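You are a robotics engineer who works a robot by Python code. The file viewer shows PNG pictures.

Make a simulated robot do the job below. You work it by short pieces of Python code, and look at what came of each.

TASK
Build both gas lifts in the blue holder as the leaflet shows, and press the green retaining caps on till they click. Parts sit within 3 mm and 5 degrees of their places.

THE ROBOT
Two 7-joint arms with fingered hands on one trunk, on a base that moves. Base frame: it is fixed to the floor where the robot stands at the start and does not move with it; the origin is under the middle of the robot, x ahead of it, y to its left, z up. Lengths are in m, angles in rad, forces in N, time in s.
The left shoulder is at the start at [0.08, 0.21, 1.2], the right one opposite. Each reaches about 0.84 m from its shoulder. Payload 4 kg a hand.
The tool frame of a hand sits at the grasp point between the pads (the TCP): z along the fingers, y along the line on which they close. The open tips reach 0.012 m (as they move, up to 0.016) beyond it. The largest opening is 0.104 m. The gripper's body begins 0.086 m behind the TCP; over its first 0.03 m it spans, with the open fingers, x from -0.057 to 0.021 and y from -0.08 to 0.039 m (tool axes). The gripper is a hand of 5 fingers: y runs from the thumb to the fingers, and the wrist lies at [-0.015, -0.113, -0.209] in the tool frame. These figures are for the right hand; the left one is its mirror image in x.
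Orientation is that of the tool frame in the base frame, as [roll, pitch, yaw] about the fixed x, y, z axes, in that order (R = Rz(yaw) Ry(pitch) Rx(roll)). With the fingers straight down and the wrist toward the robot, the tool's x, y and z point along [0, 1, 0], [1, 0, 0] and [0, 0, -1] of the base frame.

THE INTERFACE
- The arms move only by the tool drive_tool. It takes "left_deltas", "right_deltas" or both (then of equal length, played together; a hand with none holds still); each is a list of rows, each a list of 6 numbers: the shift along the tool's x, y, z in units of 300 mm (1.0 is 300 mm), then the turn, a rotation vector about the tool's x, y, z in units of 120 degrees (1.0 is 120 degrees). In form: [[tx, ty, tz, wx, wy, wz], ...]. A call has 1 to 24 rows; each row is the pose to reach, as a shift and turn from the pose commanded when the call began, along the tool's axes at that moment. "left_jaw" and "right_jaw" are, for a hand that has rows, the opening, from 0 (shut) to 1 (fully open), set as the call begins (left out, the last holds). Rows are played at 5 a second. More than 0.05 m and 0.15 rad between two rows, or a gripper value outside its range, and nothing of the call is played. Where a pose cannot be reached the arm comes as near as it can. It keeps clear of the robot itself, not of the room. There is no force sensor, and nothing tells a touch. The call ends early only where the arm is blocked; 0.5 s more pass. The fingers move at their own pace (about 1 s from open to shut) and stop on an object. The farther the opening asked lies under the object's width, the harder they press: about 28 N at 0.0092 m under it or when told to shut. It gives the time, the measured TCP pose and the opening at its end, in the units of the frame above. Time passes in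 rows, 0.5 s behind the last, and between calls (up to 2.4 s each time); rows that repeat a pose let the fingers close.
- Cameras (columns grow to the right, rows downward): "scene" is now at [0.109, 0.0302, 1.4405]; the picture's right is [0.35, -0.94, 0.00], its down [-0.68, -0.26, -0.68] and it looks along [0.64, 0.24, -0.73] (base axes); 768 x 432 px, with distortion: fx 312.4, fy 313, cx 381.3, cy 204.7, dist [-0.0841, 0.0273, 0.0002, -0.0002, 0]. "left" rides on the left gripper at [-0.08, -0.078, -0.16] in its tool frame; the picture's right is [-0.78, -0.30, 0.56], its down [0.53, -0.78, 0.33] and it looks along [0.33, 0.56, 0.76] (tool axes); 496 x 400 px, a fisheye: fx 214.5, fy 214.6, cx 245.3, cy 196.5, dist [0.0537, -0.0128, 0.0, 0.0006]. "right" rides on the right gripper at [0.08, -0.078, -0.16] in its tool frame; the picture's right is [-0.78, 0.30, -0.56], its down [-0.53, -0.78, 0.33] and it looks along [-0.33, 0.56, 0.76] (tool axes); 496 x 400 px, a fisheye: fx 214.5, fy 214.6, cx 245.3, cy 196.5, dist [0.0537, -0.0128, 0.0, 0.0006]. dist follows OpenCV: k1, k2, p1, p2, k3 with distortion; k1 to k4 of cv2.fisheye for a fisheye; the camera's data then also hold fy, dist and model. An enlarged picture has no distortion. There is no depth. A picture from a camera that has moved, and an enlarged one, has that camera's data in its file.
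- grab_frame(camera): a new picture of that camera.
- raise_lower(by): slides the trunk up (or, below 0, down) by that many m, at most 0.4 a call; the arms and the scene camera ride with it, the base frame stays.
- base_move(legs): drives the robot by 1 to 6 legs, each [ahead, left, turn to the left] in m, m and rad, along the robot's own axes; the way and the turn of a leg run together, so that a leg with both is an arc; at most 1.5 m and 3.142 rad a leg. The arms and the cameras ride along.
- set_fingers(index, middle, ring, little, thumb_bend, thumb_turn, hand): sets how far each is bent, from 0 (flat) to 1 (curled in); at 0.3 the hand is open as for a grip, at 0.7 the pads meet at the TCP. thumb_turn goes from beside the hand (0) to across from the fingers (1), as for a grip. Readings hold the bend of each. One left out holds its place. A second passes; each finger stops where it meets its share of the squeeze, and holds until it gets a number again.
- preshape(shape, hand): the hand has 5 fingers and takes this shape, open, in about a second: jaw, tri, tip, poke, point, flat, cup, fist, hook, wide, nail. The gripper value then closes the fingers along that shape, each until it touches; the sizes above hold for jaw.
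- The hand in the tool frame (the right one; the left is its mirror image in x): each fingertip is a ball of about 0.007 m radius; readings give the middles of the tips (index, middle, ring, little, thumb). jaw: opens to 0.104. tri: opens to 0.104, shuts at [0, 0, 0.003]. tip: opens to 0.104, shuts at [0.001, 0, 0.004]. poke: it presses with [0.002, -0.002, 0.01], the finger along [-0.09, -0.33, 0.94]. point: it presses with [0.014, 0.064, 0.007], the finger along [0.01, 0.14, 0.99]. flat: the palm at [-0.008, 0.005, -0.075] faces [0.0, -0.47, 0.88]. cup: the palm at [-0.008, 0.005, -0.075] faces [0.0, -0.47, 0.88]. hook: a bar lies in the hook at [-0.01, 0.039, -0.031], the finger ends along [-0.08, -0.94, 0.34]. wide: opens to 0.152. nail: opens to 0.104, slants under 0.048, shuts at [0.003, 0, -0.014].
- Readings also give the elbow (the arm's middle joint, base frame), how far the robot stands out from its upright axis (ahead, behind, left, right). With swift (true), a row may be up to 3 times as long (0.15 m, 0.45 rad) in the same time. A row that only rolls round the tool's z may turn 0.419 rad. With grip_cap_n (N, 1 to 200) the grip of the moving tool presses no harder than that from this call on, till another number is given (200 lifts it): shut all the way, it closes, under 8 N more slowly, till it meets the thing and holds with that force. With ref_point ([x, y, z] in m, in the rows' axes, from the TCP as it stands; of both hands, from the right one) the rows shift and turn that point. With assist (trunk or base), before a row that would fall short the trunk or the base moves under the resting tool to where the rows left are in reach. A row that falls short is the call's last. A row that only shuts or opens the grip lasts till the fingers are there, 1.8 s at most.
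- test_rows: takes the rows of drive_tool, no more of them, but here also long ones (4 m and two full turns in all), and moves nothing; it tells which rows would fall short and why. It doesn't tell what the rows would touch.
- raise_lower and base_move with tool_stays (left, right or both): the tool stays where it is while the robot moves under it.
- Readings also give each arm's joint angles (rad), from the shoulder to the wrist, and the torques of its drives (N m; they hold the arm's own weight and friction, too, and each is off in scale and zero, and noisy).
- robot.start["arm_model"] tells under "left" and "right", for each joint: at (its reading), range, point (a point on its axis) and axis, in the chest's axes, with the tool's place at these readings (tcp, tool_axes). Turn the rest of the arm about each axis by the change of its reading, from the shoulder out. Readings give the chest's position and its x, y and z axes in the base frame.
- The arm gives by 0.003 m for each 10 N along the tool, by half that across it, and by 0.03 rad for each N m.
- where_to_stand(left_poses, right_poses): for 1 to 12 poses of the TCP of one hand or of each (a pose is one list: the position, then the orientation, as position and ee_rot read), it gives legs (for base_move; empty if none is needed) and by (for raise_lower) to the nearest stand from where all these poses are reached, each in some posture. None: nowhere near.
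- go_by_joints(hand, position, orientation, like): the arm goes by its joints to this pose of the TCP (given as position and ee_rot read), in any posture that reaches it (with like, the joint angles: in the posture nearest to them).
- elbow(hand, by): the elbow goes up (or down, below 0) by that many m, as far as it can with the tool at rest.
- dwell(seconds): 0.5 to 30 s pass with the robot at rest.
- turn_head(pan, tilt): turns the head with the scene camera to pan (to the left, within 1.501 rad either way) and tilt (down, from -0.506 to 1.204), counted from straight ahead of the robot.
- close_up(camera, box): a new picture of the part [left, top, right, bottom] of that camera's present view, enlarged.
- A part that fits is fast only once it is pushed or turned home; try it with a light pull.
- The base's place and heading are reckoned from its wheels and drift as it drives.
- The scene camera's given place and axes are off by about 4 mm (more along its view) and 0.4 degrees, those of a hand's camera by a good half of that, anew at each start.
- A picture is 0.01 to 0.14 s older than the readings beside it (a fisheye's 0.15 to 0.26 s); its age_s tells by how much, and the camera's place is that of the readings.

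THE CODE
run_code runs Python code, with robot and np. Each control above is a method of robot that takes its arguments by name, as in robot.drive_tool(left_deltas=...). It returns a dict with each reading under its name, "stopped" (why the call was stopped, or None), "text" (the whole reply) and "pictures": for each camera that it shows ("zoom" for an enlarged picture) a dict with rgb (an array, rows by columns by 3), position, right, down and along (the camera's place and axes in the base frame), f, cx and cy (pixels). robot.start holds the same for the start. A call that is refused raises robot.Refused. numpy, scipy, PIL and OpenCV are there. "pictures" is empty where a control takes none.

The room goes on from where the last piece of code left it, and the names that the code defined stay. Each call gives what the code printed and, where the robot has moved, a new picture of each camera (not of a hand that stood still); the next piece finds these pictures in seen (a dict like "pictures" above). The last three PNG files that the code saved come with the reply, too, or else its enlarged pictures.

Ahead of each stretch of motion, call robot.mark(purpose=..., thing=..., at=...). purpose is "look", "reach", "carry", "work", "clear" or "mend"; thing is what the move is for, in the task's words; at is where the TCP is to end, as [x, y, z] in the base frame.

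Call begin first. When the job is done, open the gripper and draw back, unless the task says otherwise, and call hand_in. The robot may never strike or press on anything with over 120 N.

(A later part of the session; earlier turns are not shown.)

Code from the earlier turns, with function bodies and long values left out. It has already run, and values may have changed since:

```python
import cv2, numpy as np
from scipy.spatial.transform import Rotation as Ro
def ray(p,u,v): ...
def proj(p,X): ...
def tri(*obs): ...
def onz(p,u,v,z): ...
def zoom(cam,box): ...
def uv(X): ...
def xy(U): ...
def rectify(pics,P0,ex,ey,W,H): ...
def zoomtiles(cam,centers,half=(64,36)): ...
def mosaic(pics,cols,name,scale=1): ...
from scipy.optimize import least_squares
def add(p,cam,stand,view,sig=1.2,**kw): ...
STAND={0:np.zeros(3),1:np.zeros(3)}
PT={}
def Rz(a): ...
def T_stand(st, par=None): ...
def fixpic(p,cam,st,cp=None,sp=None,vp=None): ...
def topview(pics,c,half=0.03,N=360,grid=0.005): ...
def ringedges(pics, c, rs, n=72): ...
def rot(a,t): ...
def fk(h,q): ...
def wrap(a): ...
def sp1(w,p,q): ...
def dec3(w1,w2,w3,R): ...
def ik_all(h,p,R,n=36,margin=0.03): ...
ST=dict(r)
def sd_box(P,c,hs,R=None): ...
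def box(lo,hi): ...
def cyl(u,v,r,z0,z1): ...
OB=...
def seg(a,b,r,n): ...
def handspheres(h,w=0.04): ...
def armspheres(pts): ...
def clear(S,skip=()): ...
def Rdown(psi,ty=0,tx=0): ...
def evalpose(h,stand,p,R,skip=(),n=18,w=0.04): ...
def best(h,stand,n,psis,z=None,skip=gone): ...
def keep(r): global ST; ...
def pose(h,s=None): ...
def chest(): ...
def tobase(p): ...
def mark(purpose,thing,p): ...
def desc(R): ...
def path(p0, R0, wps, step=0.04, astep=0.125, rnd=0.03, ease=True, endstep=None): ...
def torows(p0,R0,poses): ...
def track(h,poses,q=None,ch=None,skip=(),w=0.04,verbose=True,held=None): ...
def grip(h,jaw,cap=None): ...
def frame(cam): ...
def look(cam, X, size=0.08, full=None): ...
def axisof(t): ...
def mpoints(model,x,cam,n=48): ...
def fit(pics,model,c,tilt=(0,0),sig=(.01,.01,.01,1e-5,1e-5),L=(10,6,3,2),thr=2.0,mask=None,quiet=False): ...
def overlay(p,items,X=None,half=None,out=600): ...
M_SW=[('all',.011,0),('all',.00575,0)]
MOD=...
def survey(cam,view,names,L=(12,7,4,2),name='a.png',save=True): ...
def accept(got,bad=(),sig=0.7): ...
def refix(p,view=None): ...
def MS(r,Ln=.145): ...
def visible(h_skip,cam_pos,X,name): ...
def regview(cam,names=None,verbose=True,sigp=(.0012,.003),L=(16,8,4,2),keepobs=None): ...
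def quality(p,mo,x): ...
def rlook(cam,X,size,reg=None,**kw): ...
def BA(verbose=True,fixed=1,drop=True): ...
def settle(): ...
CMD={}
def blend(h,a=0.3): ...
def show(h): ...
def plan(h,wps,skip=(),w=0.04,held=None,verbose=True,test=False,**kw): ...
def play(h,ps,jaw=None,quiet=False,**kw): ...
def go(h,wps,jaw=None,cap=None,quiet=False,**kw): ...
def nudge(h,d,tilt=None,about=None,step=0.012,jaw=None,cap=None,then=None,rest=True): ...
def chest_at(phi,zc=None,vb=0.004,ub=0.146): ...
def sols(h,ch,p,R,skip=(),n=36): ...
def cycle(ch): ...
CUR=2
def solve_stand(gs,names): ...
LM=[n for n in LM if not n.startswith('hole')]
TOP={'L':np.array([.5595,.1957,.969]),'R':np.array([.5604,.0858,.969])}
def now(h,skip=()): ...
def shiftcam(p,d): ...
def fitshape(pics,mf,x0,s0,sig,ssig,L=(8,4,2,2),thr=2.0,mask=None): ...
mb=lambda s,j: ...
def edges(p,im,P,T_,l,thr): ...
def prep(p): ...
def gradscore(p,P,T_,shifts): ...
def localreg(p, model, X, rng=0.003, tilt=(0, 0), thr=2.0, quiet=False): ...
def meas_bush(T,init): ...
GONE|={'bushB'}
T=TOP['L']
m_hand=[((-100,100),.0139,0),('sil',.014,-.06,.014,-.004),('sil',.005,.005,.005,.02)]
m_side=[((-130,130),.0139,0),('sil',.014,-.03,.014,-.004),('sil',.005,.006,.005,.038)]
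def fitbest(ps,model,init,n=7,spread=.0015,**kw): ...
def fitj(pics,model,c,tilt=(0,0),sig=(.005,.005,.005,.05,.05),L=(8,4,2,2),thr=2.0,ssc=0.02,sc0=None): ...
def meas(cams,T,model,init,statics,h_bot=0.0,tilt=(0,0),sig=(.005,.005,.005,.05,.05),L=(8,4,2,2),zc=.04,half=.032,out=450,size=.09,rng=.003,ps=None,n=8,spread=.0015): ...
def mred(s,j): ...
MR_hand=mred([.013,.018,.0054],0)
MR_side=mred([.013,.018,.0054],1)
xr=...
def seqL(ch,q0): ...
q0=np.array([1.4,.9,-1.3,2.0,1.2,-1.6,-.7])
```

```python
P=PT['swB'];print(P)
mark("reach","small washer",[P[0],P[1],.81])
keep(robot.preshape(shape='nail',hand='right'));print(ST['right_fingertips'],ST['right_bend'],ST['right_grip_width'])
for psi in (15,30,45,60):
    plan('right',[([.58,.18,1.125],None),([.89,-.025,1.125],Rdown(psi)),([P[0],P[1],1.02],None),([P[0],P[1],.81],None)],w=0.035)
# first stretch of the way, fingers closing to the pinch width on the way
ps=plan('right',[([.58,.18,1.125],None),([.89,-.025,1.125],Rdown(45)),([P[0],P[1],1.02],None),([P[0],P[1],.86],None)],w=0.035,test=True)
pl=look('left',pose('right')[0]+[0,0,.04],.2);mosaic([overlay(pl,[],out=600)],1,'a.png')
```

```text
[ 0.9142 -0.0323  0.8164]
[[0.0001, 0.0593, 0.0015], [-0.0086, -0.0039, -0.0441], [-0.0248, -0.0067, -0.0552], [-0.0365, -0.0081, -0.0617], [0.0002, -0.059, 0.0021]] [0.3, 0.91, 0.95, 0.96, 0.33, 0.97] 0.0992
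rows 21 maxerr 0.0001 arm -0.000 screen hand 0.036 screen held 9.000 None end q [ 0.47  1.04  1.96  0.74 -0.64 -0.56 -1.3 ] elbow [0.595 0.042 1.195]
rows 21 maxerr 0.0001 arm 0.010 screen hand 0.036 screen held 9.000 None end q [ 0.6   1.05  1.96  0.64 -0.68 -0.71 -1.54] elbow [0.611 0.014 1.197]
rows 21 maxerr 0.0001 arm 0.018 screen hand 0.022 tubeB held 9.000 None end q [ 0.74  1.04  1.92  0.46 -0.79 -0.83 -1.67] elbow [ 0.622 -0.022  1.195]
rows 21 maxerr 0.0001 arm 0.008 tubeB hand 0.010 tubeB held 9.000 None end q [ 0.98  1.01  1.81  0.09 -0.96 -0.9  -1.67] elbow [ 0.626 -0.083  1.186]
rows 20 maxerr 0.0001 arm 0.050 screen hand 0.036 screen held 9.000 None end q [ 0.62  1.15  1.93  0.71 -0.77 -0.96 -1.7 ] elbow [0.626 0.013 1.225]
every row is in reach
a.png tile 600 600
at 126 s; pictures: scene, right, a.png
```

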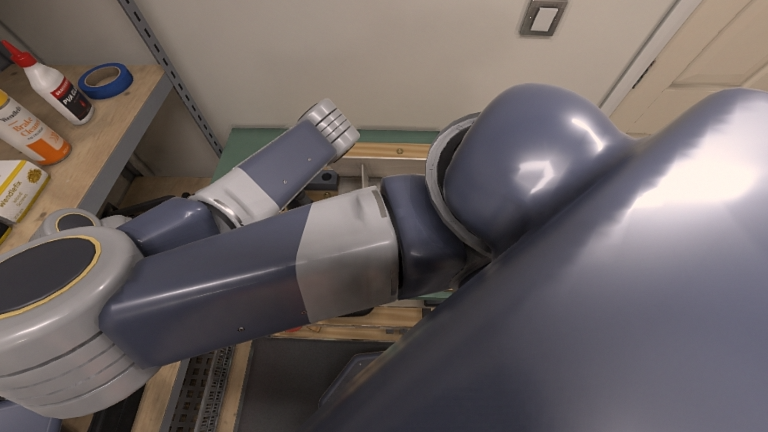

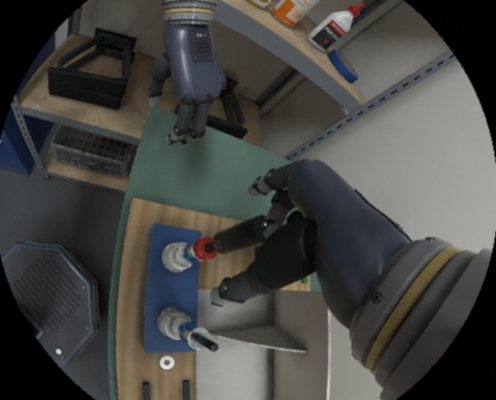

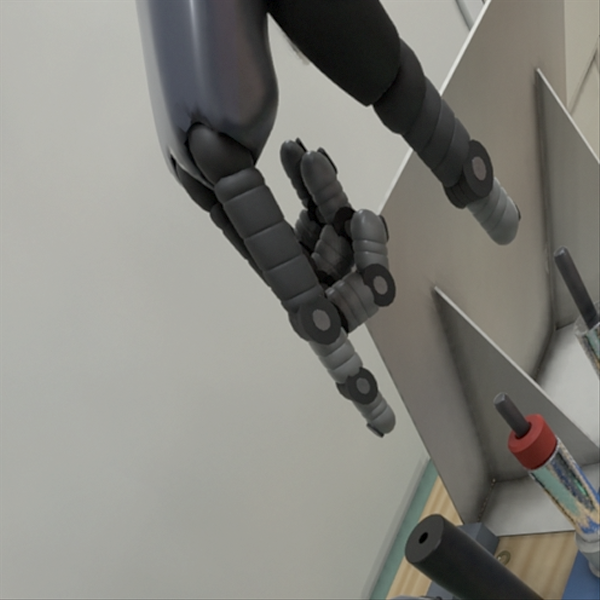

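```python
play('right',ps,jaw=0.31);settle();now('right');blend('right',.4);print(ST['right_fingertips'],ST['right_bend'],ST['right_grip_width'])
tp,tR=pose('right');tips=np.array(ST['right_fingertips'])@tR.T+tp
pr=look('right',(P+tp)/2,.09);x=fit([pr],M_SW,P,sig=(.01,.01,1e-5,1e-5,1e-5),L=(18,10,4,2))
regview('right',['wC','brB','capB','swB','tubeB'])
ps=plan('right',[([P[0],P[1],.815],None)],w=0.035)
mosaic([overlay(pr,[(M_SW,x),(None,tips)],out=600)],1,'a.png')
```

```text
right tcp [ 0.914  -0.0316  0.8577] err [-0.2  0.6 -2.3] ori [44.86  0.11  0.09] w 0.032 elb [0.62 0.01 1.22] q [ 0.62  1.14  1.92  0.7  -0.76 -0.96 -1.7 ] tau [ 0.2 18.8 -3.1  1.1  0.6 -0.1 -0. ] zc 1.342 t 130.7
arm clearance now 0.048 screen
[[0.0015, 0.024, -0.0124], [-0.0083, -0.0038, -0.0471], [-0.0248, -0.0067, -0.0552], [-0.0366, -0.008, -0.0616], [0.0017, -0.0239, -0.0145]] [0.69, 0.93, 0.95, 0.96, 0.5, 1.0] 0.032
fit [ 0.9148 -0.0328  0.8164] tilt deg [0. 0.] inl 71/96 med 0.42
right reg [-0.6 -0.2  0.4 -0.2 -0.4  0.3] wC:0.1 brB:0.2 swB:0.1
rows 2 maxerr 0.0000 arm 0.021 screen hand 0.024 tubeB held 9.000 None end q [ 0.72  1.05  1.91  0.5  -0.77 -0.85 -1.68] elbow [ 0.623 -0.017  1.198]
a.png tile 600 600
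at 131 s; pictures: scene, right, a.png
```

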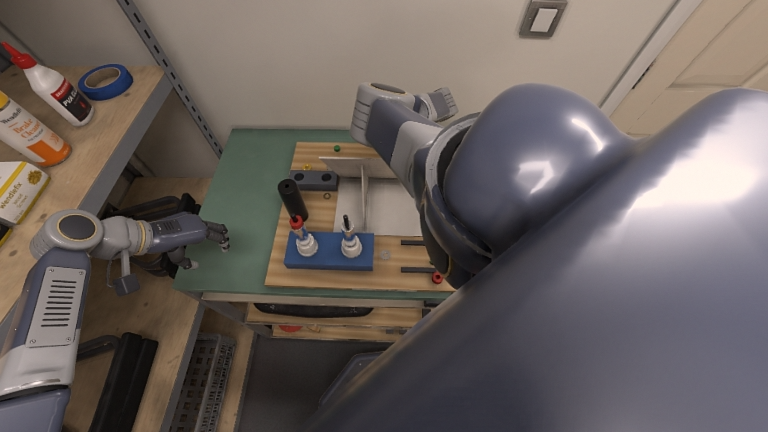

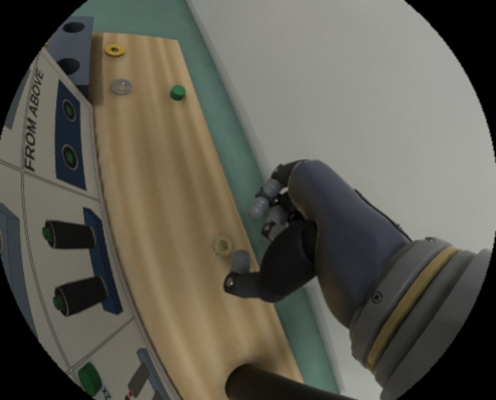

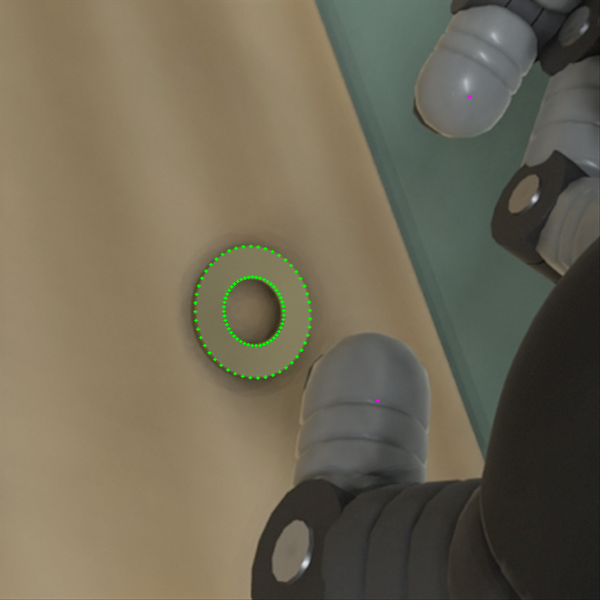

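```python
W=x[:3].copy();R45=Rdown(45);tgt=W-0.0022*R45[:,0]
go('right',[([tgt[0],tgt[1],.82],R45),([tgt[0],tgt[1],.8085],None)],step=0.015,rnd=.002);settle();show('right');now('right');print(ST['right_fingertips'],ST['right_bend'])
tp,tR=pose('right');tips=np.array(ST['right_fingertips'])@tR.T+tp
pr=look('right',W,.07);x=fit([pr],M_SW,W,sig=(.01,.01,1e-5,1e-5,1e-5),L=(18,10,4,2));print(tR.T@(x[:3]-tp))
mosaic([overlay(pr,[(M_SW,x),(None,tips)],out=600)],1,'a.png')
```

```text
right tcp [ 0.9188 -0.0323  0.8095] err [2.5 2.  1. ] ori [44.91  0.17  0.09] w 0.032 elb [ 0.62 -0.03  1.2 ] q [ 0.77  1.03  1.87  0.41 -0.78 -0.82 -1.64] tau [-0.  17.8 -1.   0.8  0.6  0.1 -0.1] zc 1.342 t 132.7
right tcp [ 0.9185 -0.0323  0.8092] err [2.2 2.  0.7] ori [44.86  0.17 -0.03] w 0.032 elb [ 0.62 -0.03  1.19] q [ 0.77  1.03  1.87  0.41 -0.77 -0.82 -1.64] tau [ 0.4 18.5 -1.7  0.7  0.5  0.   0. ] zc 1.342 t 133.2
arm clearance now 0.014 tubeB
[[0.0015, 0.024, -0.0124], [-0.0083, -0.0038, -0.0471], [-0.0248, -0.0067, -0.0552], [-0.0366, -0.008, -0.0616], [0.0017, -0.0239, -0.0145]] [0.69, 0.93, 0.95, 0.96, 0.5, 1.0]
fit [ 0.9149 -0.0344  0.8164] tilt deg [-0.  0.] inl 49/96 med 0.72
[ 0.0011 -0.0041 -0.0072]
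a.png tile 600 600
at 133 s; pictures: scene, right, a.png
```

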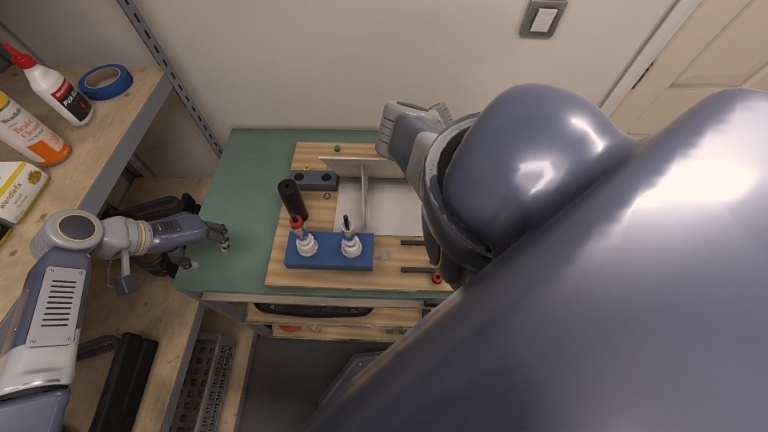

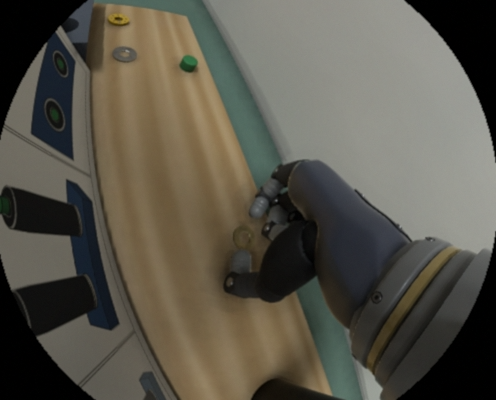

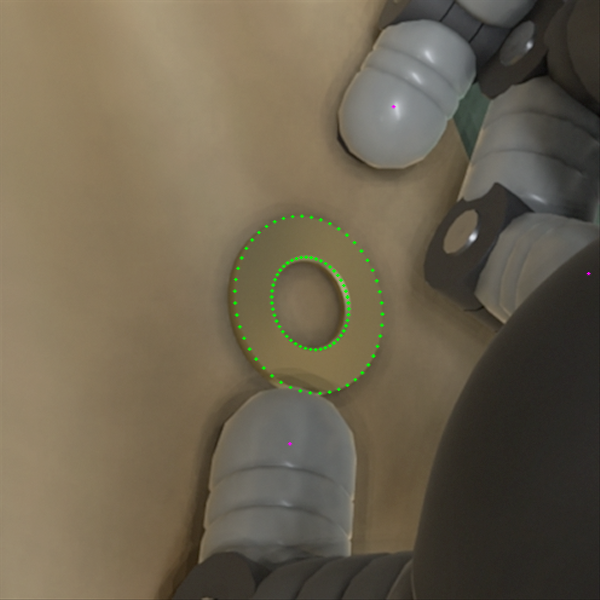

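```python
nudge('right',-0.0025*R45[:,1]+[0,0,-.0025],rest=False);print(ST['right_fingertips'])
mark("carry","small washer",[W[0],W[1],.85])
grip('right',0.0,cap=5)
pr0=look('right',W,.07)
nudge('right',[0,0,.024],step=0.008);print(ST['right_fingertips'],ST['right_bend'])
tp,tR=pose('right');tips=np.array(ST['right_fingertips'])@tR.T+tp
pr=look('right',tp+[0,0,.008],.07)
mosaic([overlay(pr0,[],out=450),overlay(pr,[(None,tips)],out=450)],2,'a.png')
```

```text
right tcp [ 0.9168 -0.0351  0.8081] err [2.2 1.  2.1] ori [44.86  0.17 -0.03] w 0.0325 elb [ 0.62 -0.03  1.19] q [ 0.77  1.02  1.87  0.42 -0.77 -0.83 -1.65] tau [ 0.8 16.9 -1.8  0.7  0.3  0.4  0. ] zc 1.342 t 133.7
[[0.0026, 0.0226, -0.0144], [-0.0083, -0.0038, -0.0471], [-0.0248, -0.0067, -0.0552], [-0.0366, -0.008, -0.0616], [0.0017, -0.0239, -0.0145]]
right tcp [ 0.9174 -0.0348  0.8081] err [2.9 1.3 2.1] ori [44.86  0.17 -0.03] w 0.023 elb [ 0.62 -0.03  1.19] q [ 0.77  1.02  1.87  0.42 -0.77 -0.83 -1.65] tau [ 0.8 16.2 -1.4  1.3  0.2  0.  -0.1] zc 1.342 t 134.4
[[0.0033, 0.0179, -0.0136], [-0.0083, -0.0038, -0.0471], [-0.0248, -0.0067, -0.0552], [-0.0366, -0.008, -0.0616], [0.0028, -0.019, -0.0153]]
right tcp [ 0.9143 -0.0358  0.8301] err [-0.2  0.3  0.1] ori [44.86  0.17 -0.03] w 0.0156 elb [ 0.62 -0.01  1.21] q [ 0.7   1.08  1.91  0.57 -0.76 -0.9  -1.69] tau [ 0.3 18.3 -2.6  0.8  0.6 -0.   0. ] zc 1.344 t 136.4
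[[0.0038, 0.0152, -0.0133], [-0.0096, -0.0031, -0.057], [-0.0252, -0.0065, -0.0645], [-0.0367, -0.006, -0.0692], [0.0029, -0.0174, -0.0141]] [0.73, 1.0, 1.0, 1.0, 0.5, 1.0]
a.png tile 450 450
at 136 s; pictures: scene, right, a.png
```

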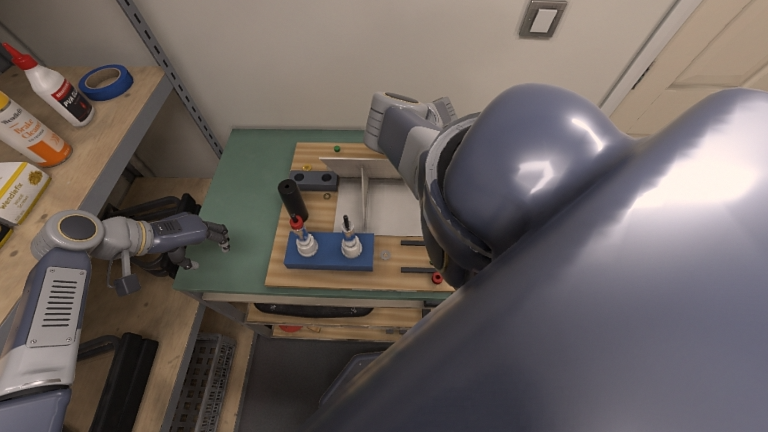

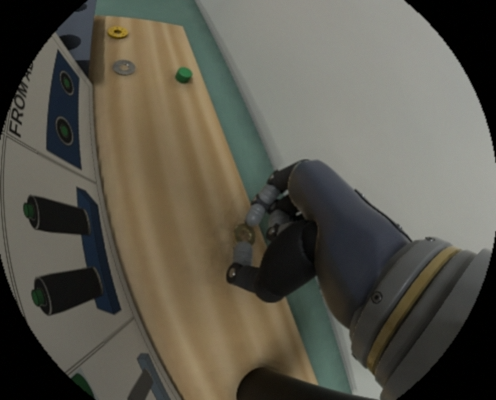

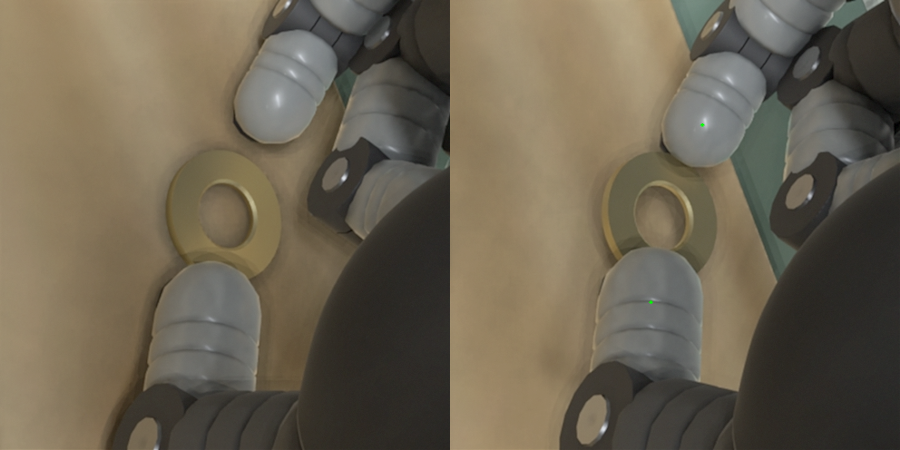

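```python
LM.remove('swB')
M_SWh=[((100,260),.011,0),((-60,60),.011,-.002),('all',.0056,-.0007)]
def inhand(h,model,z0=-.008,x0=.003,name='a.png',half=.02):
    tp,tR=pose(h);c=tp+tR@np.array([x0 if h=='right' else -x0,0,z0]);p=look(h,c,.07);rs=np.random.RandomState(1)
    x,s,P=max((fitj([p],model,c+rs.randn(3)*.0015*(k>0),tilt=rs.randn(2)*.1*(k>0),sig=(.003,.003,.003,.3,.3),ssc=.003) for k in range(14)),key=lambda r:sum(r[1]))
    print('in tool',np.round(tR.T@(x[:3]-tp)*1000,1),'axis in tool',np.round(tR.T@axisof(x[3:5]),3),'score',np.round(s,2),'w',ST[h+'_grip_width'])
    if name: mosaic([overlay(p,[(None,P[0])],c,half,out=400)],1,name)
    return x,p
xw,pw0=inhand('right',M_SWh)
c,Rc=chest()
# waiting pose of the right hand, and the base's way to the next stand
ps=plan('right',[([.912,-.036,1.125],None),([.70,-.10,1.14],Rdown(45))],w=0.03)
q=track('right',ps,verbose=False)[-1][4];pr_,Rr_=ps[-1]
for phi in (40,20,0,-17):
    ch=chest_at(phi,1.34,0.0,.15);print(phi,ch[0]+ch[1]@Rc.T@(pr_-c),desc(ch[1]@Rc.T@Rr_),'elbow',(fk('right',q)[2]@ch[1].T+ch[0])[3])
```

```text
in tool [ 0.7  0.9 -4.8] axis in tool [ 0.041 -0.003 -0.999] score [2.11] w 0.0156
a.png tile 400 400
rows 15 maxerr 0.0000 arm 0.043 screen hand 0.035 tubeB held 9.000 None end q [ 0.28  1.7   1.63  2.05 -1.12 -1.82 -2.13] elbow [0.594 0.106 1.385]
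40 [ 0.6694 -0.1977  1.1372] [31.34 -0.05 -0.18] elbow [0.6144 0.0269 1.3817]
20 [ 0.5705 -0.3634  1.1372] [11.34 -0.05 -0.18] elbow [ 0.5956 -0.1335  1.3817]
0 [ 0.4208 -0.4853  1.1372] [-8.66 -0.05 -0.18] elbow [ 0.523  -0.2779  1.3817]
-17 [ 0.2671 -0.5433  1.1372] [-25.66  -0.05  -0.18] elbow [ 0.4255 -0.3748  1.3817]
at 136 s; pictures: a.png
```

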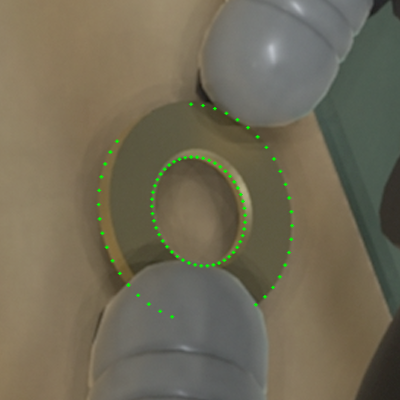

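```python
mark("carry","small washer",[.66,-.40,1.12])
ps=plan('right',[([.912,-.036,1.12],None),([.82,-.25,1.14],Rdown(40)),([.68,-.39,1.13],Rdown(30))],w=0.03,test=True)
psl=plan('left',[([.46,.36,1.03],None),([.405,.262,1.08],Rdown(-8))],w=0.05,test=True)
def play2(psl,psr,**kw):
    n=max(len(psl),len(psr));assert n<=24
    psl=[psl[0] if False else CMD['left']]*(n-len(psl))+list(psl);psr=list(psr)+[psr[-1]]*(n-len(psr))
    r=keep(robot.drive_tool(left_deltas=torows(*CMD['left'],psl),right_deltas=torows(*CMD['right'],psr),**kw))
    CMD['left']=psl[-1];CMD['right']=psr[-1];show('left');show('right');return r
CMD['left']=pose('left')
psl=path(*CMD['left'],[([.46,.36,1.03],None),([.405,.262,1.08],Rdown(-8))])
play2(psl,ps,left_jaw=0.46);settle()
xw,_=inhand('right',M_SWh)
```

```text
rows 20 maxerr 0.0000 arm 0.044 screen hand 0.035 tubeB held 9.000 None end q [ 1.26  1.64  1.66  1.43 -1.14 -1.9  -2.2 ] elbow [ 0.661 -0.169  1.364]
every row is in reach
rows 9 maxerr 0.0000 arm 0.093 shelf hand 0.116 liftL held 9.000 None end q [ 0.4   0.71 -1.12  1.96  0.77 -1.51  0.02] elbow [0.058 0.345 1.112]
every row is in reach
left tcp [0.4023 0.2621 1.0809] err [-2.7  0.1  0.9] ori [-8.08 -0.23 -0.21] w 0.047 elb [0.06 0.34 1.11] q [ 0.4   0.71 -1.12  1.96  0.77 -1.51  0.02] tau [ 0.6  8.3  2.7  3.   0.2  0.8 -0.1] zc 1.344 t 141.5
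right tcp [ 0.6814 -0.3923  1.1334] err [ 1.4 -2.3  3.4] ori [29.96 -0.23  0.26] w 0.0156 elb [ 0.65 -0.18  1.4 ] q [ 1.28  1.76  1.8   1.41 -1.29 -1.78 -2.23] tau [ 0.5 16.1 -5.5 -1.   0.6 -0.6 -0. ] zc 1.344 t 141.5
in tool [ 1.3 -0.5 -5. ] axis in tool [-0.002  0.013 -1.   ] score [2.47] w 0.0156
a.png tile 400 400
at 142 s; pictures: scene, right, left, a.png
```

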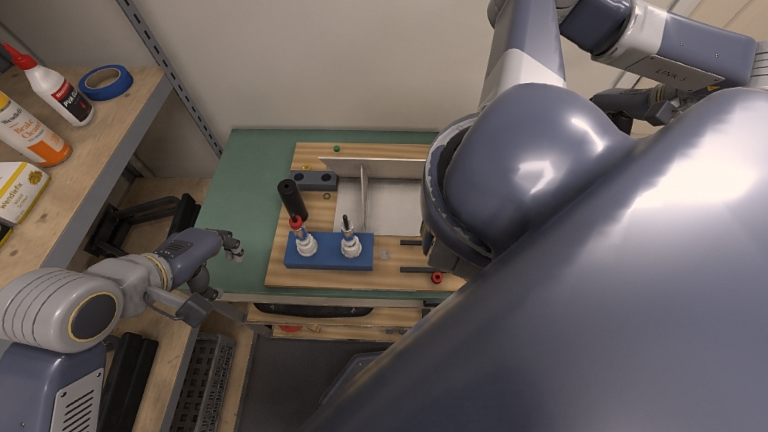

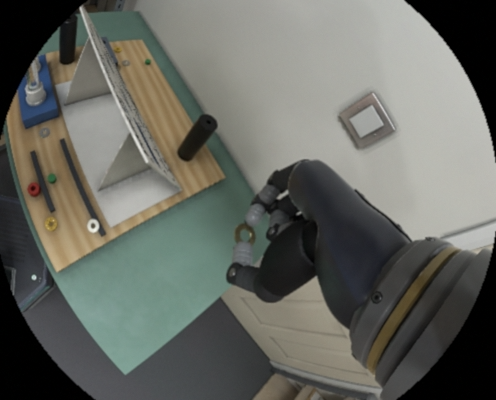

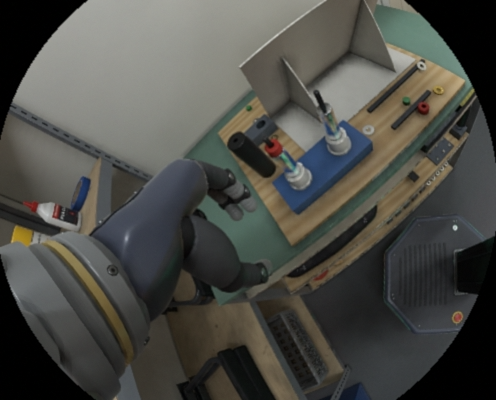

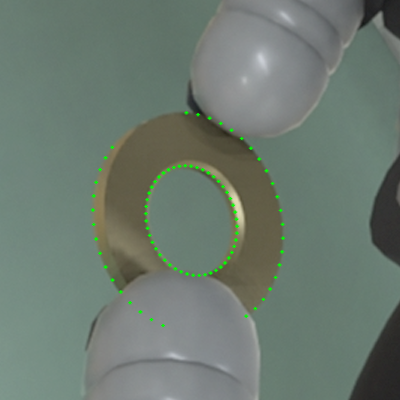

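```python
Rw,tw=T_stand(CUR);b=ST['robot x, y, heading'];bc=Rw@np.array([b[0],b[1],0])+tw;c,Rc=chest();phi=np.arctan2(Rc[1,0],Rc[0,0]);print(bc,c,np.degrees(phi))
dth=np.radians(-17)-phi;net=Rz(-phi)@(np.array([.148,.02,0])-bc);leg=Rz(-dth/2)@net/np.sinc(dth/2/np.pi);print(leg,dth)
pl_,Rl_=pose('left');H=handspheres('left').copy();H[:,:3]=H[:,:3]@Rl_.T+pl_
for f in np.linspace(0,1,8):
    Q=Rz(dth*f);o=bc+Rz(phi)@Rz(dth*f/2)@leg*f*np.sinc(dth*f/2/np.pi);H2=H.copy();H2[:,:3]=(H[:,:3]-bc)@Q.T+o;print(np.round(o[:2],3),np.round(Q@(pl_-bc)+o,3),'%.3f %s'%clear(H2,tuple(GONE)))
mark("reach","red bumper",[.52,-.11,1.08])
r=keep(robot.base_move(legs=[[float(leg[0]),float(leg[1]),float(dth)]],tool_stays='right'));print(r['robot x, y, heading'],r['stands out'])
keep(robot.turn_head(pan=0.33,tilt=1.0))
STAND[3]=np.array([.002,0.,0.]);CUR=3
for h in ('left','right'): CMD[h]=pose(h);show(h)
```

```text
[ 0.1523 -0.0321  0.    ] [ 0.1537 -0.03    1.3441] 53.661121525504186
[0.0131 0.0542 0.    ] -1.2332692237718863
[ 0.152 -0.032] [0.402 0.262 1.081] 0.135 liftL
[ 0.148 -0.026] [0.445 0.22  1.081] 0.091 liftL
[ 0.144 -0.018] [0.481 0.172 1.081] 0.062 liftL
[ 0.142 -0.011] [0.507 0.117 1.081] 0.062 liftR
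[ 0.142 -0.003] [0.523 0.059 1.081] 0.060 liftR
[0.142 0.005] [ 0.529 -0.     1.081] 0.066 screen
[0.145 0.013] [ 0.524 -0.06   1.081] 0.073 screen
[0.148 0.02 ] [ 0.508 -0.118  1.081] 0.091 screen
[0.1486, 0.0166, 1.207] [0.452, 0.27, 0.37, 0.708]
left tcp [0.4181 0.2499 1.0806] err [0. 0. 0.] ori [-11.42  -0.23  -0.21] w 0.047 elb [0.07 0.35 1.11] q [ 0.4   0.72 -1.11  1.97  0.78 -1.52  0.02] tau [0.6 7.9 2.9 3.2 0.1 0.9 0. ] zc 1.342 t 145.2
right tcp [ 0.6893 -0.383   1.1331] err [0. 0. 0.] ori [31.15  0.06  0.15] w 0.0149 elb [ 0.65 -0.16  1.41] q [ 1.17  1.77  1.8   1.44 -1.3  -1.77 -2.23] tau [ 0.4 16.4 -5.5 -0.6  0.6 -0.6  0. ] zc 1.342 t 145.2
at 145 s; pictures: scene, left
```

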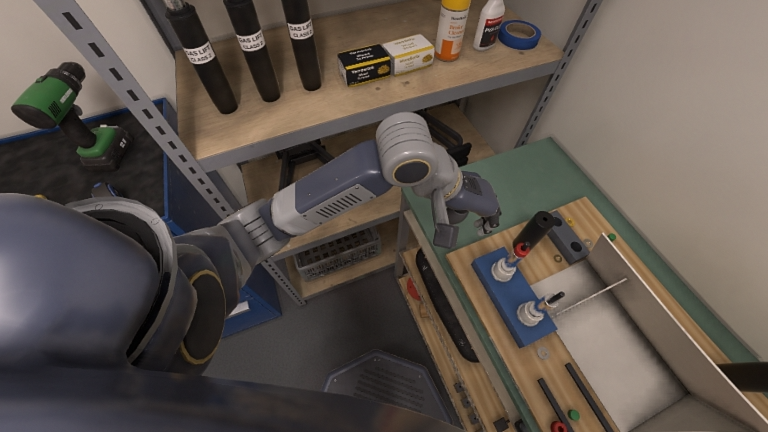

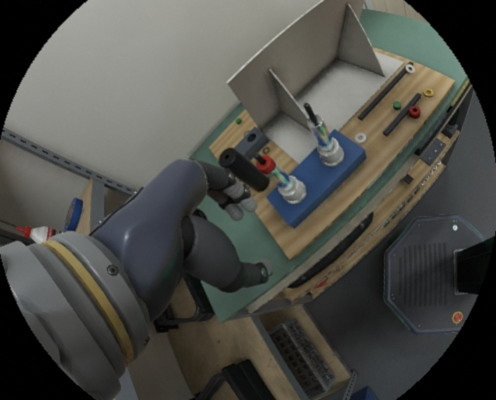

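```python
print(r['stopped']);print([l for l in r['text'].split('\n') if not l.startswith(('left_','right_'))])
```

```text
None
['clock: 143.4', 'trunk travel left (down, up): [-0.718, 0.122]', 'robot x, y, heading: [0.1486, 0.0166, 1.207]', 'stands out: [0.452, 0.27, 0.37, 0.708]', 'chest position: [0.1513, 0.0207, 1.3423]', 'chest axes: [[0.3593, 0.9332, -0.0015], [-0.9332, 0.3593, 0.0015], [0.0019, 0.0009, 1.0]]', 'head pan, tilt: [-0.901, 1.0]', 'cut short: leg 1']
at 145 s; pictures: none, as the robot has not moved
```

```python
STAND[3]=STAND[2].copy()
for h in ('left','right'): CMD[h]=pose(h)
def legto(u,v,phid):
    Rw,tw=T_stand(CUR);b=ST['robot x, y, heading'];bc=Rw@np.array([b[0],b[1],0])+tw;c,Rc=chest();phi=np.arctan2(Rc[1,0],Rc[0,0])
    dth=np.radians(phid)-phi;net=Rz(-phi)@(np.array([u,v,0])-bc);leg=Rz(-dth/2)@net/np.sinc(dth/2/np.pi);print(bc,np.degrees(phi),leg,dth);return bc,phi,leg,dth
bc,phi,leg,dth=legto(.148,.02,-17)
p,R=CMD['right'];eq=[]
for f in np.linspace(0,1,21)[1:]:
    Q=Rz(-dth*f);o=bc+Rz(phi)@Rz(dth*f/2)@leg*f*np.sinc(dth*f/2/np.pi);eq.append((Q@(p-o)+bc,Q@R))
o=track('right',eq,verbose=False);print([np.round(k[4],2) for k in o[::4]])
print(robot.test_rows(right_deltas=torows(p,R,eq))['text'][:700])
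```

```text
[ 0.147  -0.0307  0.    ] 49.342351361665564 [0.016  0.0513 0.    ] -1.1578924647760076
[array([ 1.06,  1.78,  1.8 ,  1.47, -1.3 , -1.76, -2.21]), array([ 0.7 ,  1.81,  1.83,  1.52, -1.29, -1.69, -2.15]), array([ 0.38,  1.83,  1.85,  1.49, -1.28, -1.6 , -2.05]), array([ 0.1 ,  1.83,  1.89,  1.39, -1.27, -1.52, -1.93]), array([-0.12,  1.81,  1.92,  1.23, -1.28, -1.44, -1.79])]
every row is in reach
right fingertips at the last pose, as now bent (base frame): [[0.588, 0.531, 1.146], [0.606, 0.521, 1.19], [0.622, 0.526, 1.197], [0.632, 0.531, 1.202], [0.602, 0.503, 1.147]]
at 145 s; pictures: scene
```

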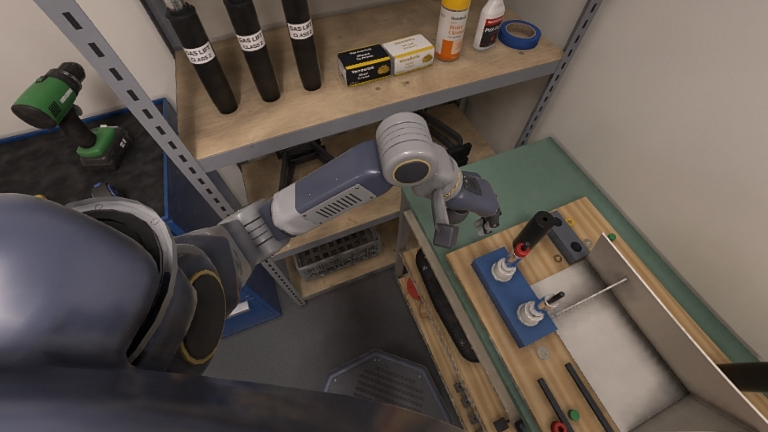

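```python
r=keep(robot.base_move(legs=[[float(leg[0]),float(leg[1]),float(dth)]],tool_stays='right'));print([l for l in r['text'].split('\n') if not l.startswith(('left_','right_'))])
for h in ('left','right'): CMD[h]=pose(h);show(h)
```

```text
['clock: 145.9', 'trunk travel left (down, up): [-0.718, 0.122]', 'robot x, y, heading: [0.1486, 0.0166, 1.205]', 'stands out: [0.452, 0.27, 0.37, 0.708]', 'chest position: [0.1515, 0.0209, 1.3423]', 'chest axes: [[0.3617, 0.9323, -0.0017], [-0.9323, 0.3617, 0.0015], [0.002, 0.001, 1.0]]', 'head pan, tilt: [0.328, 1.0]', 'cut short: leg 1']
left tcp [0.424  0.2449 1.081 ] err [0. 0. 0.] ori [-12.5   -0.06  -0.09] w 0.047 elb [0.08 0.36 1.11] q [ 0.4   0.72 -1.11  1.97  0.78 -1.52  0.02] tau [ 0.7  8.1  3.   2.7  0.1  0.9 -0. ] zc 1.342 t 145.9
right tcp [ 0.6816 -0.3923  1.1333] err [0. 0. 0.] ori [29.96  0.06  0.09] w 0.015 elb [ 0.64 -0.17  1.41] q [ 1.16  1.77  1.8   1.44 -1.3  -1.77 -2.22] tau [ 0.5 16.8 -5.6 -0.4  0.6 -0.6  0. ] zc 1.342 t 145.9
at 146 s; pictures: scene
```

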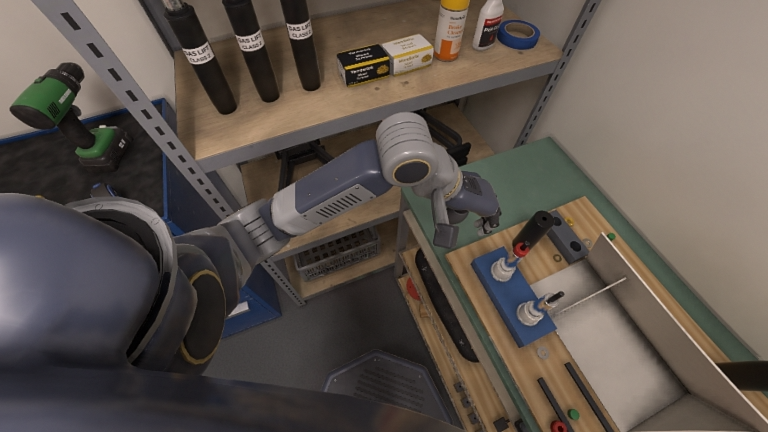

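```python
bc,phi,leg,dth=legto(.148,.02,-17)
r=keep(robot.base_move(legs=[[float(leg[0]),float(leg[1]),float(dth)]]));print([l for l in r['text'].split('\n') if not l.startswith(('left_','right_'))])
STAND[3]=np.array([.002,0.,0.]);settle()
for h in ('left','right'): CMD[h]=pose(h);show(h)
print(chest()[0],desc(chest()[1]@Rdown(0)))
```

```text
[ 0.147  -0.0307  0.    ] 49.18274457242528 [0.0159 0.0513 0.    ] -1.1551068007952279
['clock: 150.2', 'trunk travel left (down, up): [-0.715, 0.125]', 'robot x, y, heading: [0.133, 0.069, 0.029]', 'stands out: [0.452, 0.27, 0.37, 0.708]', 'chest position: [0.1348, 0.0669, 1.3396]', 'chest axes: [[0.9996, 0.0284, -0.0016], [-0.0284, 0.9996, 0.0016], [0.0016, -0.0015, 1.0]]', 'head pan, tilt: [0.328, 1.0]']
left tcp [ 0.5108 -0.1176  1.0809] err [0. 0. 0.] ori [-78.68  -0.23  -0.15] w 0.047 elb [0.48 0.24 1.11] q [ 0.4   0.72 -1.1   1.97  0.78 -1.52  0.03] tau [ 0.5  8.1  2.7  3.   0.1  0.9 -0. ] zc 1.340 t 150.8
right tcp [ 0.0327 -0.6112  1.1318] err [0. 0. 0.] ori [-36.11   0.     0.15] w 0.0151 elb [ 0.22 -0.49  1.37] q [ 1.14  1.66  1.67  1.44 -1.16 -1.88 -2.18] tau [ 0.4 16.2 -5.7 -0.   0.6 -0.5  0. ] zc 1.340 t 150.8
[0.1511 0.0207 1.3396] [-16.9    0.08   0.09]
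at 151 s; pictures: scene, right, left
```

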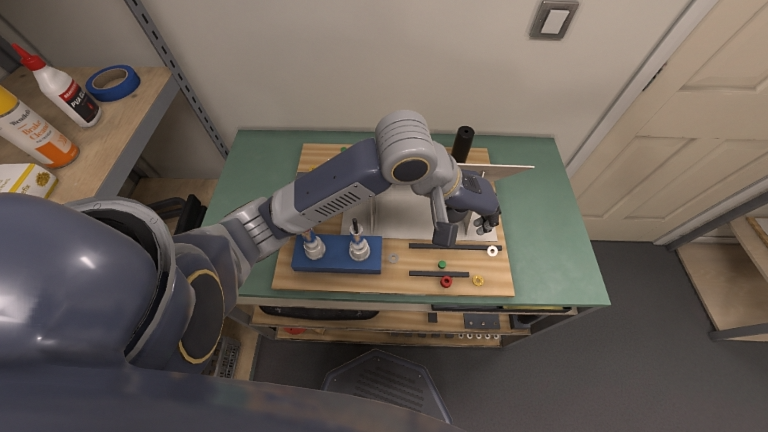

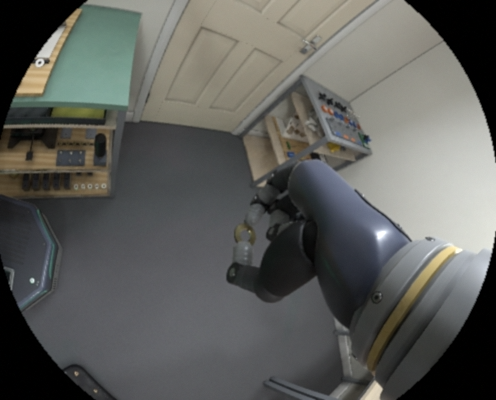

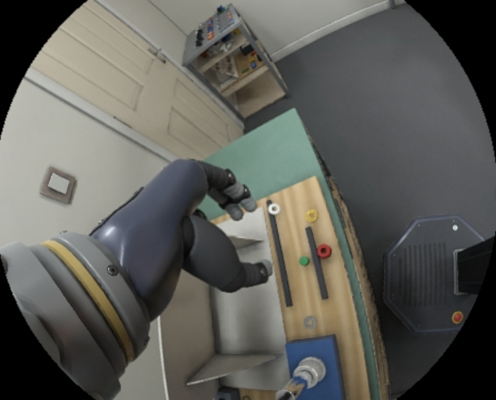

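```python
MOD['redA']=[('all',.0054,-.001),((120,240),.013,-.0015),((-70,70),.013,-.0165)]
def coarse(cam,names,rng=.014):
    # stand offset by a joint grid search over several known parts
    f=frame(cam);L=[]
    for n in names:
        p=look(cam,PT[n],0.06,full=f);q=localreg(p,MOD[n],PT[n],rng=rng,quiet=True)
        ql=quality(q,MOD[n],np.array([*PT[n],0,0]));px=proj(q,PT[n])[0];print(n,np.round((p['position']-q['position'])*1000,1),'%.2f'%ql,end='; ')
        if ql>0.7: L.append((p['raw'],cam,n,px))
    print();return L
L=coarse('scene',['wA','brA','capA','redA'],.008)+coarse('left',['wA','brA','capA','redA'],.008)
s=least_squares(lambda s:np.concatenate([proj(fixpic(o[0],o[1],CUR,sp=s),PT[o[2]])[0]-o[3] for o in L]+[(s-STAND[CUR])/.02]),STAND[CUR],loss='soft_l1');STAND[CUR]=s.x;print(s.x,np.round(s.fun,1))
regview('scene',keepobs='s4');regview('left',keepobs='l8');BA();print(STAND[3])
for h in ('left','right'): CMD[h]=pose(h)
ch=chest();PK=np.array([.54,-.43,1.02]);RK=Rdown(95);q0=np.array(ST['right_joint angles'])
S=[s for s in sols('right',ch,PK,RK,n=24) if s[1][5]<0 and s[1][1]>0 and s[1][2]<-0.5]
for s in S:
    tr=np.array([ch[1]@fk('right',q0+(s[1]-q0)*f)[0]+ch[0] for f in np.linspace(0,1,11)])
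    print(np.round(s[1],2),np.round(s[2],2),'min z %.2f'%tr[:,2].min(),'mid',np.round(tr[5],2))
mosaic([np.zeros((8,8,3),np.uint8)],1,'a.png')
```

```text
wA [ 0.5 -3.1  0.3] 1.00; brA [-1.2 -2.4  0.3] 1.00; capA [-0.5 -2.8  0.3] 0.94; redA [-0.3 -2.6  0.4] 0.91; 
wA [ 0.8 -3.1 -0.1] 1.00; brA [-1.5 -2.2  0.5] 1.00; capA [-0.5 -2.8  0.3] 0.92; redA [-0.4 -2.6  0.4] 0.91; 
[ 0.0013 -0.0018  0.0086] [-0.1 -0.2  0.2  0.   0.2 -0.  -0.4  0.5  0.   0.2 -0.9 -0.3 -0.1 -0.1  0.5  0.3 -0.  -0.1  0.4]
scene reg [-0.1 -0.  -0.2  0.1  0.2  0.6] wA:0.3 brA:0.3 tubeB:0.0 redA:0.5 capA:0.3
left reg [ 0.  -0.  -0.3  0.1 -0.2 -0.1] wA:0.1 brA:0.4 redA:0.7 capA:0.3
BA rms 0.36 outliers [('l0', 'wD')]
{'scene': array([-1.3,  1. ,  0.3, -7.8, -3.7, -3.8]), 'left': array([-2. ,  2.1, -3.5,  2.7,  0.4, -3.5]), 'right': array([-0.4, -0.9,  0.5, -0.3, -0.9, -1.8])} holes [0.5586 0.1969 0.8489] [0.56   0.0868 0.8488] wA [0.5605 0.0012 0.8165] swB [ 0.9141 -0.0323  0.8164]
[ 0.0013 -0.0014  0.008 ]
[ 0.71  1.64 -2.33  0.81  2.77 -1.45 -2.2 ] [ 0.31 -0.46  1.37] min z 1.02 mid [ 0.54 -0.67  1.5 ]
[ 0.77  1.56 -2.08  0.81  2.52 -1.5  -2.11] [ 0.3  -0.47  1.35] min z 1.02 mid [ 0.49 -0.71  1.49]
[ 0.81  1.46 -1.84  0.81  2.27 -1.57 -2.03] [ 0.28 -0.48  1.31] min z 1.02 mid [ 0.44 -0.74  1.46]
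[ 0.83  1.36 -1.61  0.81  2.04 -1.65 -1.97] [ 0.28 -0.48  1.28] min z 1.02 mid [ 0.4  -0.76  1.43]
[ 0.82  1.26 -1.36  0.81  1.8  -1.75 -1.94] [ 0.27 -0.47  1.24] min z 1.02 mid [ 0.36 -0.78  1.39]
[ 0.79  1.16 -1.11  0.81  1.56 -1.85 -1.93] [ 0.28 -0.45  1.21] min z 1.02 mid [ 0.33 -0.78  1.34]
a.png tile 8 8
at 151 s; pictures: a.png
```

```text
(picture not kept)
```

```python
def byjoints(h,p,R,like):
    Rw,tw=T_stand(CUR)
    r=keep(robot.go_by_joints(hand=h,position=tobase(p),orientation=[float(a) for a in Ro.from_matrix(Rw.T@R).as_euler('xyz')],like=[float(a) for a in like]))
    CMD[h]=(np.array(p,float),R);show(h);return r
mark("carry","small washer",PK)
try:
    r=byjoints('right',PK,RK,[0.82,1.3,-1.45,0.81,1.9,-1.7,-1.95])
except robot.Refused as e: print('refused',e)
```

```text
refused it found no way there; nothing moved
at 151 s; pictures: scene
```

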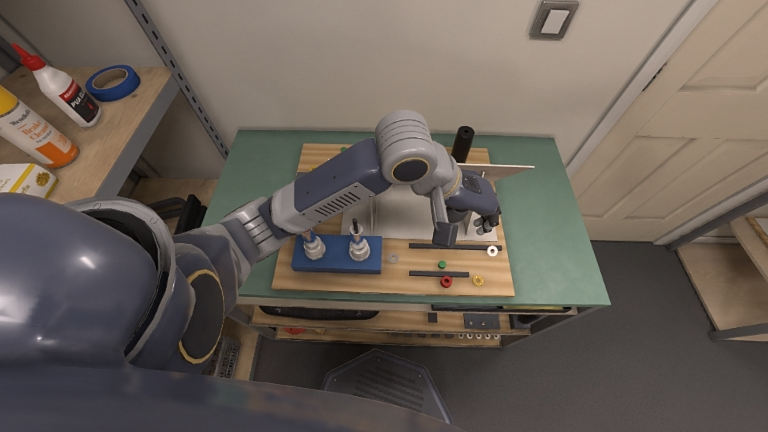

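```python
for mid,psi in (([.62,-.43,.95],45),([.64,-.45,.92],50),([.60,-.44,.93],70)):
    ps=plan('right',[([.40,-.52,1.02],Rdown(psi*0.4)),(mid,Rdown(psi))],w=0.03);q1=track('right',ps,verbose=False)[-1][4]
    for pk,pp_ in ((mid,psi),([.54,-.43,1.02],95)):
        S=[s for s in sols('right',ch,pk,Rdown(pp_),n=24) if s[1][5]<0 and s[1][1]>0];s=min(S,key=lambda s:abs(s[1][2]+1.3))
        F=[fk('right',q1+(s[1]-q1)*f) for f in np.linspace(0,1,11)];tr=np.array([ch[1]@f[0]+ch[0] for f in F])
        print('   ',np.round(s[1],2),'dev %.2f'%np.abs(tr-np.linspace(tr[0],tr[-1],11)).max(),'minz %.2f'%tr[:,2].min(),np.round(tr[5],2))
```

```text
rows 18 maxerr 0.0001 arm 0.195 screen hand 0.117 screen held 9.000 None end q [-0.01  1.37  1.97  0.85 -1.08 -1.42 -2.1 ] elbow [ 0.454 -0.266  1.287]
    [ 0.82  1.04 -1.2   0.85  1.55 -1.21 -1.26] dev 0.23 minz 0.95 [ 0.68 -0.65  1.18]
    [ 0.82  1.26 -1.36  0.81  1.8  -1.75 -1.94] dev 0.25 minz 0.95 [ 0.69 -0.6   1.24]
rows 19 maxerr 0.0000 arm 0.199 screen hand 0.133 screen held 9.000 None end q [ 0.18  1.27  1.92  0.44 -1.12 -1.36 -2.  ] elbow [ 0.43  -0.318  1.256]
    [ 0.62  1.11 -1.2   0.44  1.72 -1.23 -1.57] dev 0.13 minz 0.92 [ 0.69 -0.58  1.03]
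    [ 0.82  1.26 -1.36  0.81  1.8  -1.75 -1.94] dev 0.19 minz 0.92 [ 0.65 -0.63  1.13]
rows 18 maxerr 0.0000 arm 0.204 screen hand 0.136 screen held 9.000 None end q [ 0.18  1.28  1.88  0.47 -1.2  -1.57 -2.28] elbow [ 0.432 -0.316  1.259]
    [ 0.65  1.12 -1.19  0.47  1.67 -1.46 -1.83] dev 0.13 minz 0.93 [ 0.66 -0.57  1.04]
    [ 0.82  1.26 -1.36  0.81  1.8  -1.75 -1.94] dev 0.19 minz 0.93 [ 0.63 -0.62  1.13]
at 151 s; pictures: none, as the robot has not moved
```

```python
PK=np.array([.575,-.45,1.0]);RK=Rdown(92)
mark("carry","small washer",PK)
ps=plan('right',[([.40,-.52,1.03],Rdown(30)),([.595,-.44,.94],Rdown(75))],w=0.03,test=True)
play('right',ps)
ch=chest();q1=np.array(ST['right_joint angles'])
S=[s for s in sols('right',ch,PK,RK,n=36) if s[1][5]<0 and s[1][1]>0];s=min(S,key=lambda s:abs(s[1][2]+1.25));print(np.round(s[1],2))
tr=np.array([ch[1]@fk('right',q1+(s[1]-q1)*f)[0]+ch[0] for f in np.linspace(0,1,11)]);print(np.linalg.norm(tr-np.linspace(tr[0],tr[-1],11),axis=1).max())
try:
    r=byjoints('right',PK,RK,s[1])
except robot.Refused as e: print('refused',e)
settle();xw,_=inhand('right',M_SWh)
```

```text
rows 18 maxerr 0.0001 arm 0.206 screen hand 0.132 screen held 9.000 None end q [ 0.18  1.29  1.86  0.46 -1.22 -1.63 -2.33] elbow [ 0.432 -0.317  1.263]
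every row is in reach
right tcp [ 0.5964 -0.4419  0.9412] err [ 1.4 -1.9  1.2] ori [75.05 -0.11 -0.21] w 0.0151 elb [ 0.44 -0.32  1.28] q [ 0.19  1.34  2.04  0.48 -1.4  -1.6  -2.36] tau [ 0.7 20.1 -1.7 -1.4  0.5 -0.7  0.1] zc 1.339 t 155.5
[ 0.65  1.25 -1.2   0.49  1.66 -1.77 -2.06]
0.18446580492903245
refused it found no way there; nothing moved
in tool [ 0.4  2.1 -9. ] axis in tool [-0.034  0.028 -0.999] score [2.6] w 0.0151
a.png tile 400 400
at 156 s; pictures: scene, right, a.png
```

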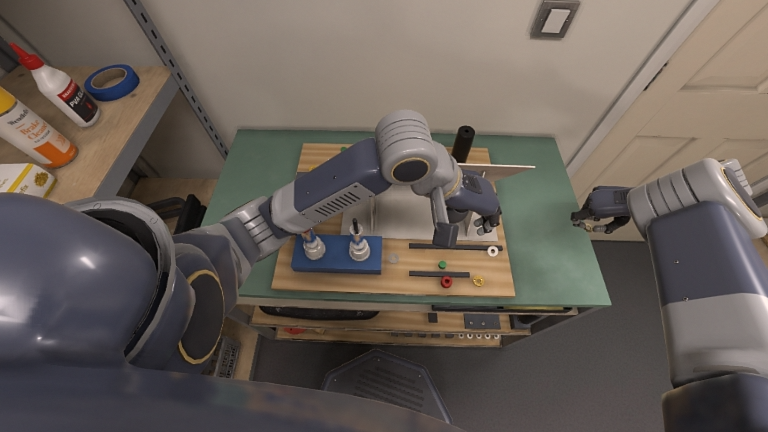

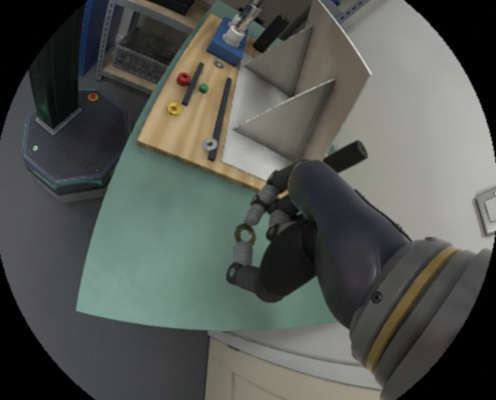

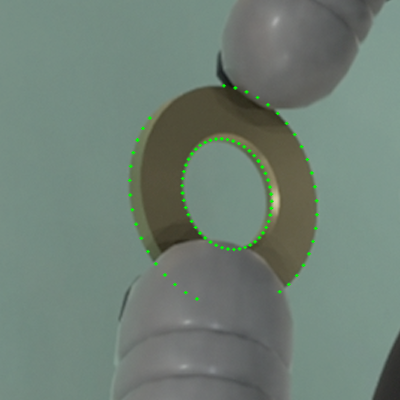

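```python
PK=CMD['right'][0]+[0,0,.01];RK=CMD['right'][1]
S=[s for s in sols('right',ch,PK,RK,n=36) if s[1][5]<0 and s[1][1]>0]
for want in (-1.0,-0.5):
    s=min(S,key=lambda s:abs(s[1][2]-want));print(np.round(s[1],2))
    try:
        r=byjoints('right',PK,RK,s[1]);break
    except robot.Refused as e: print('refused',e)
```

```text
[ 0.66  1.12 -1.08  0.51  1.56 -1.57 -1.86]
refused it found no way there; nothing moved
[ 0.55  1.03 -0.52  0.51  1.05 -1.69 -1.89]
refused it found no way there; nothing moved
at 156 s; pictures: scene
```

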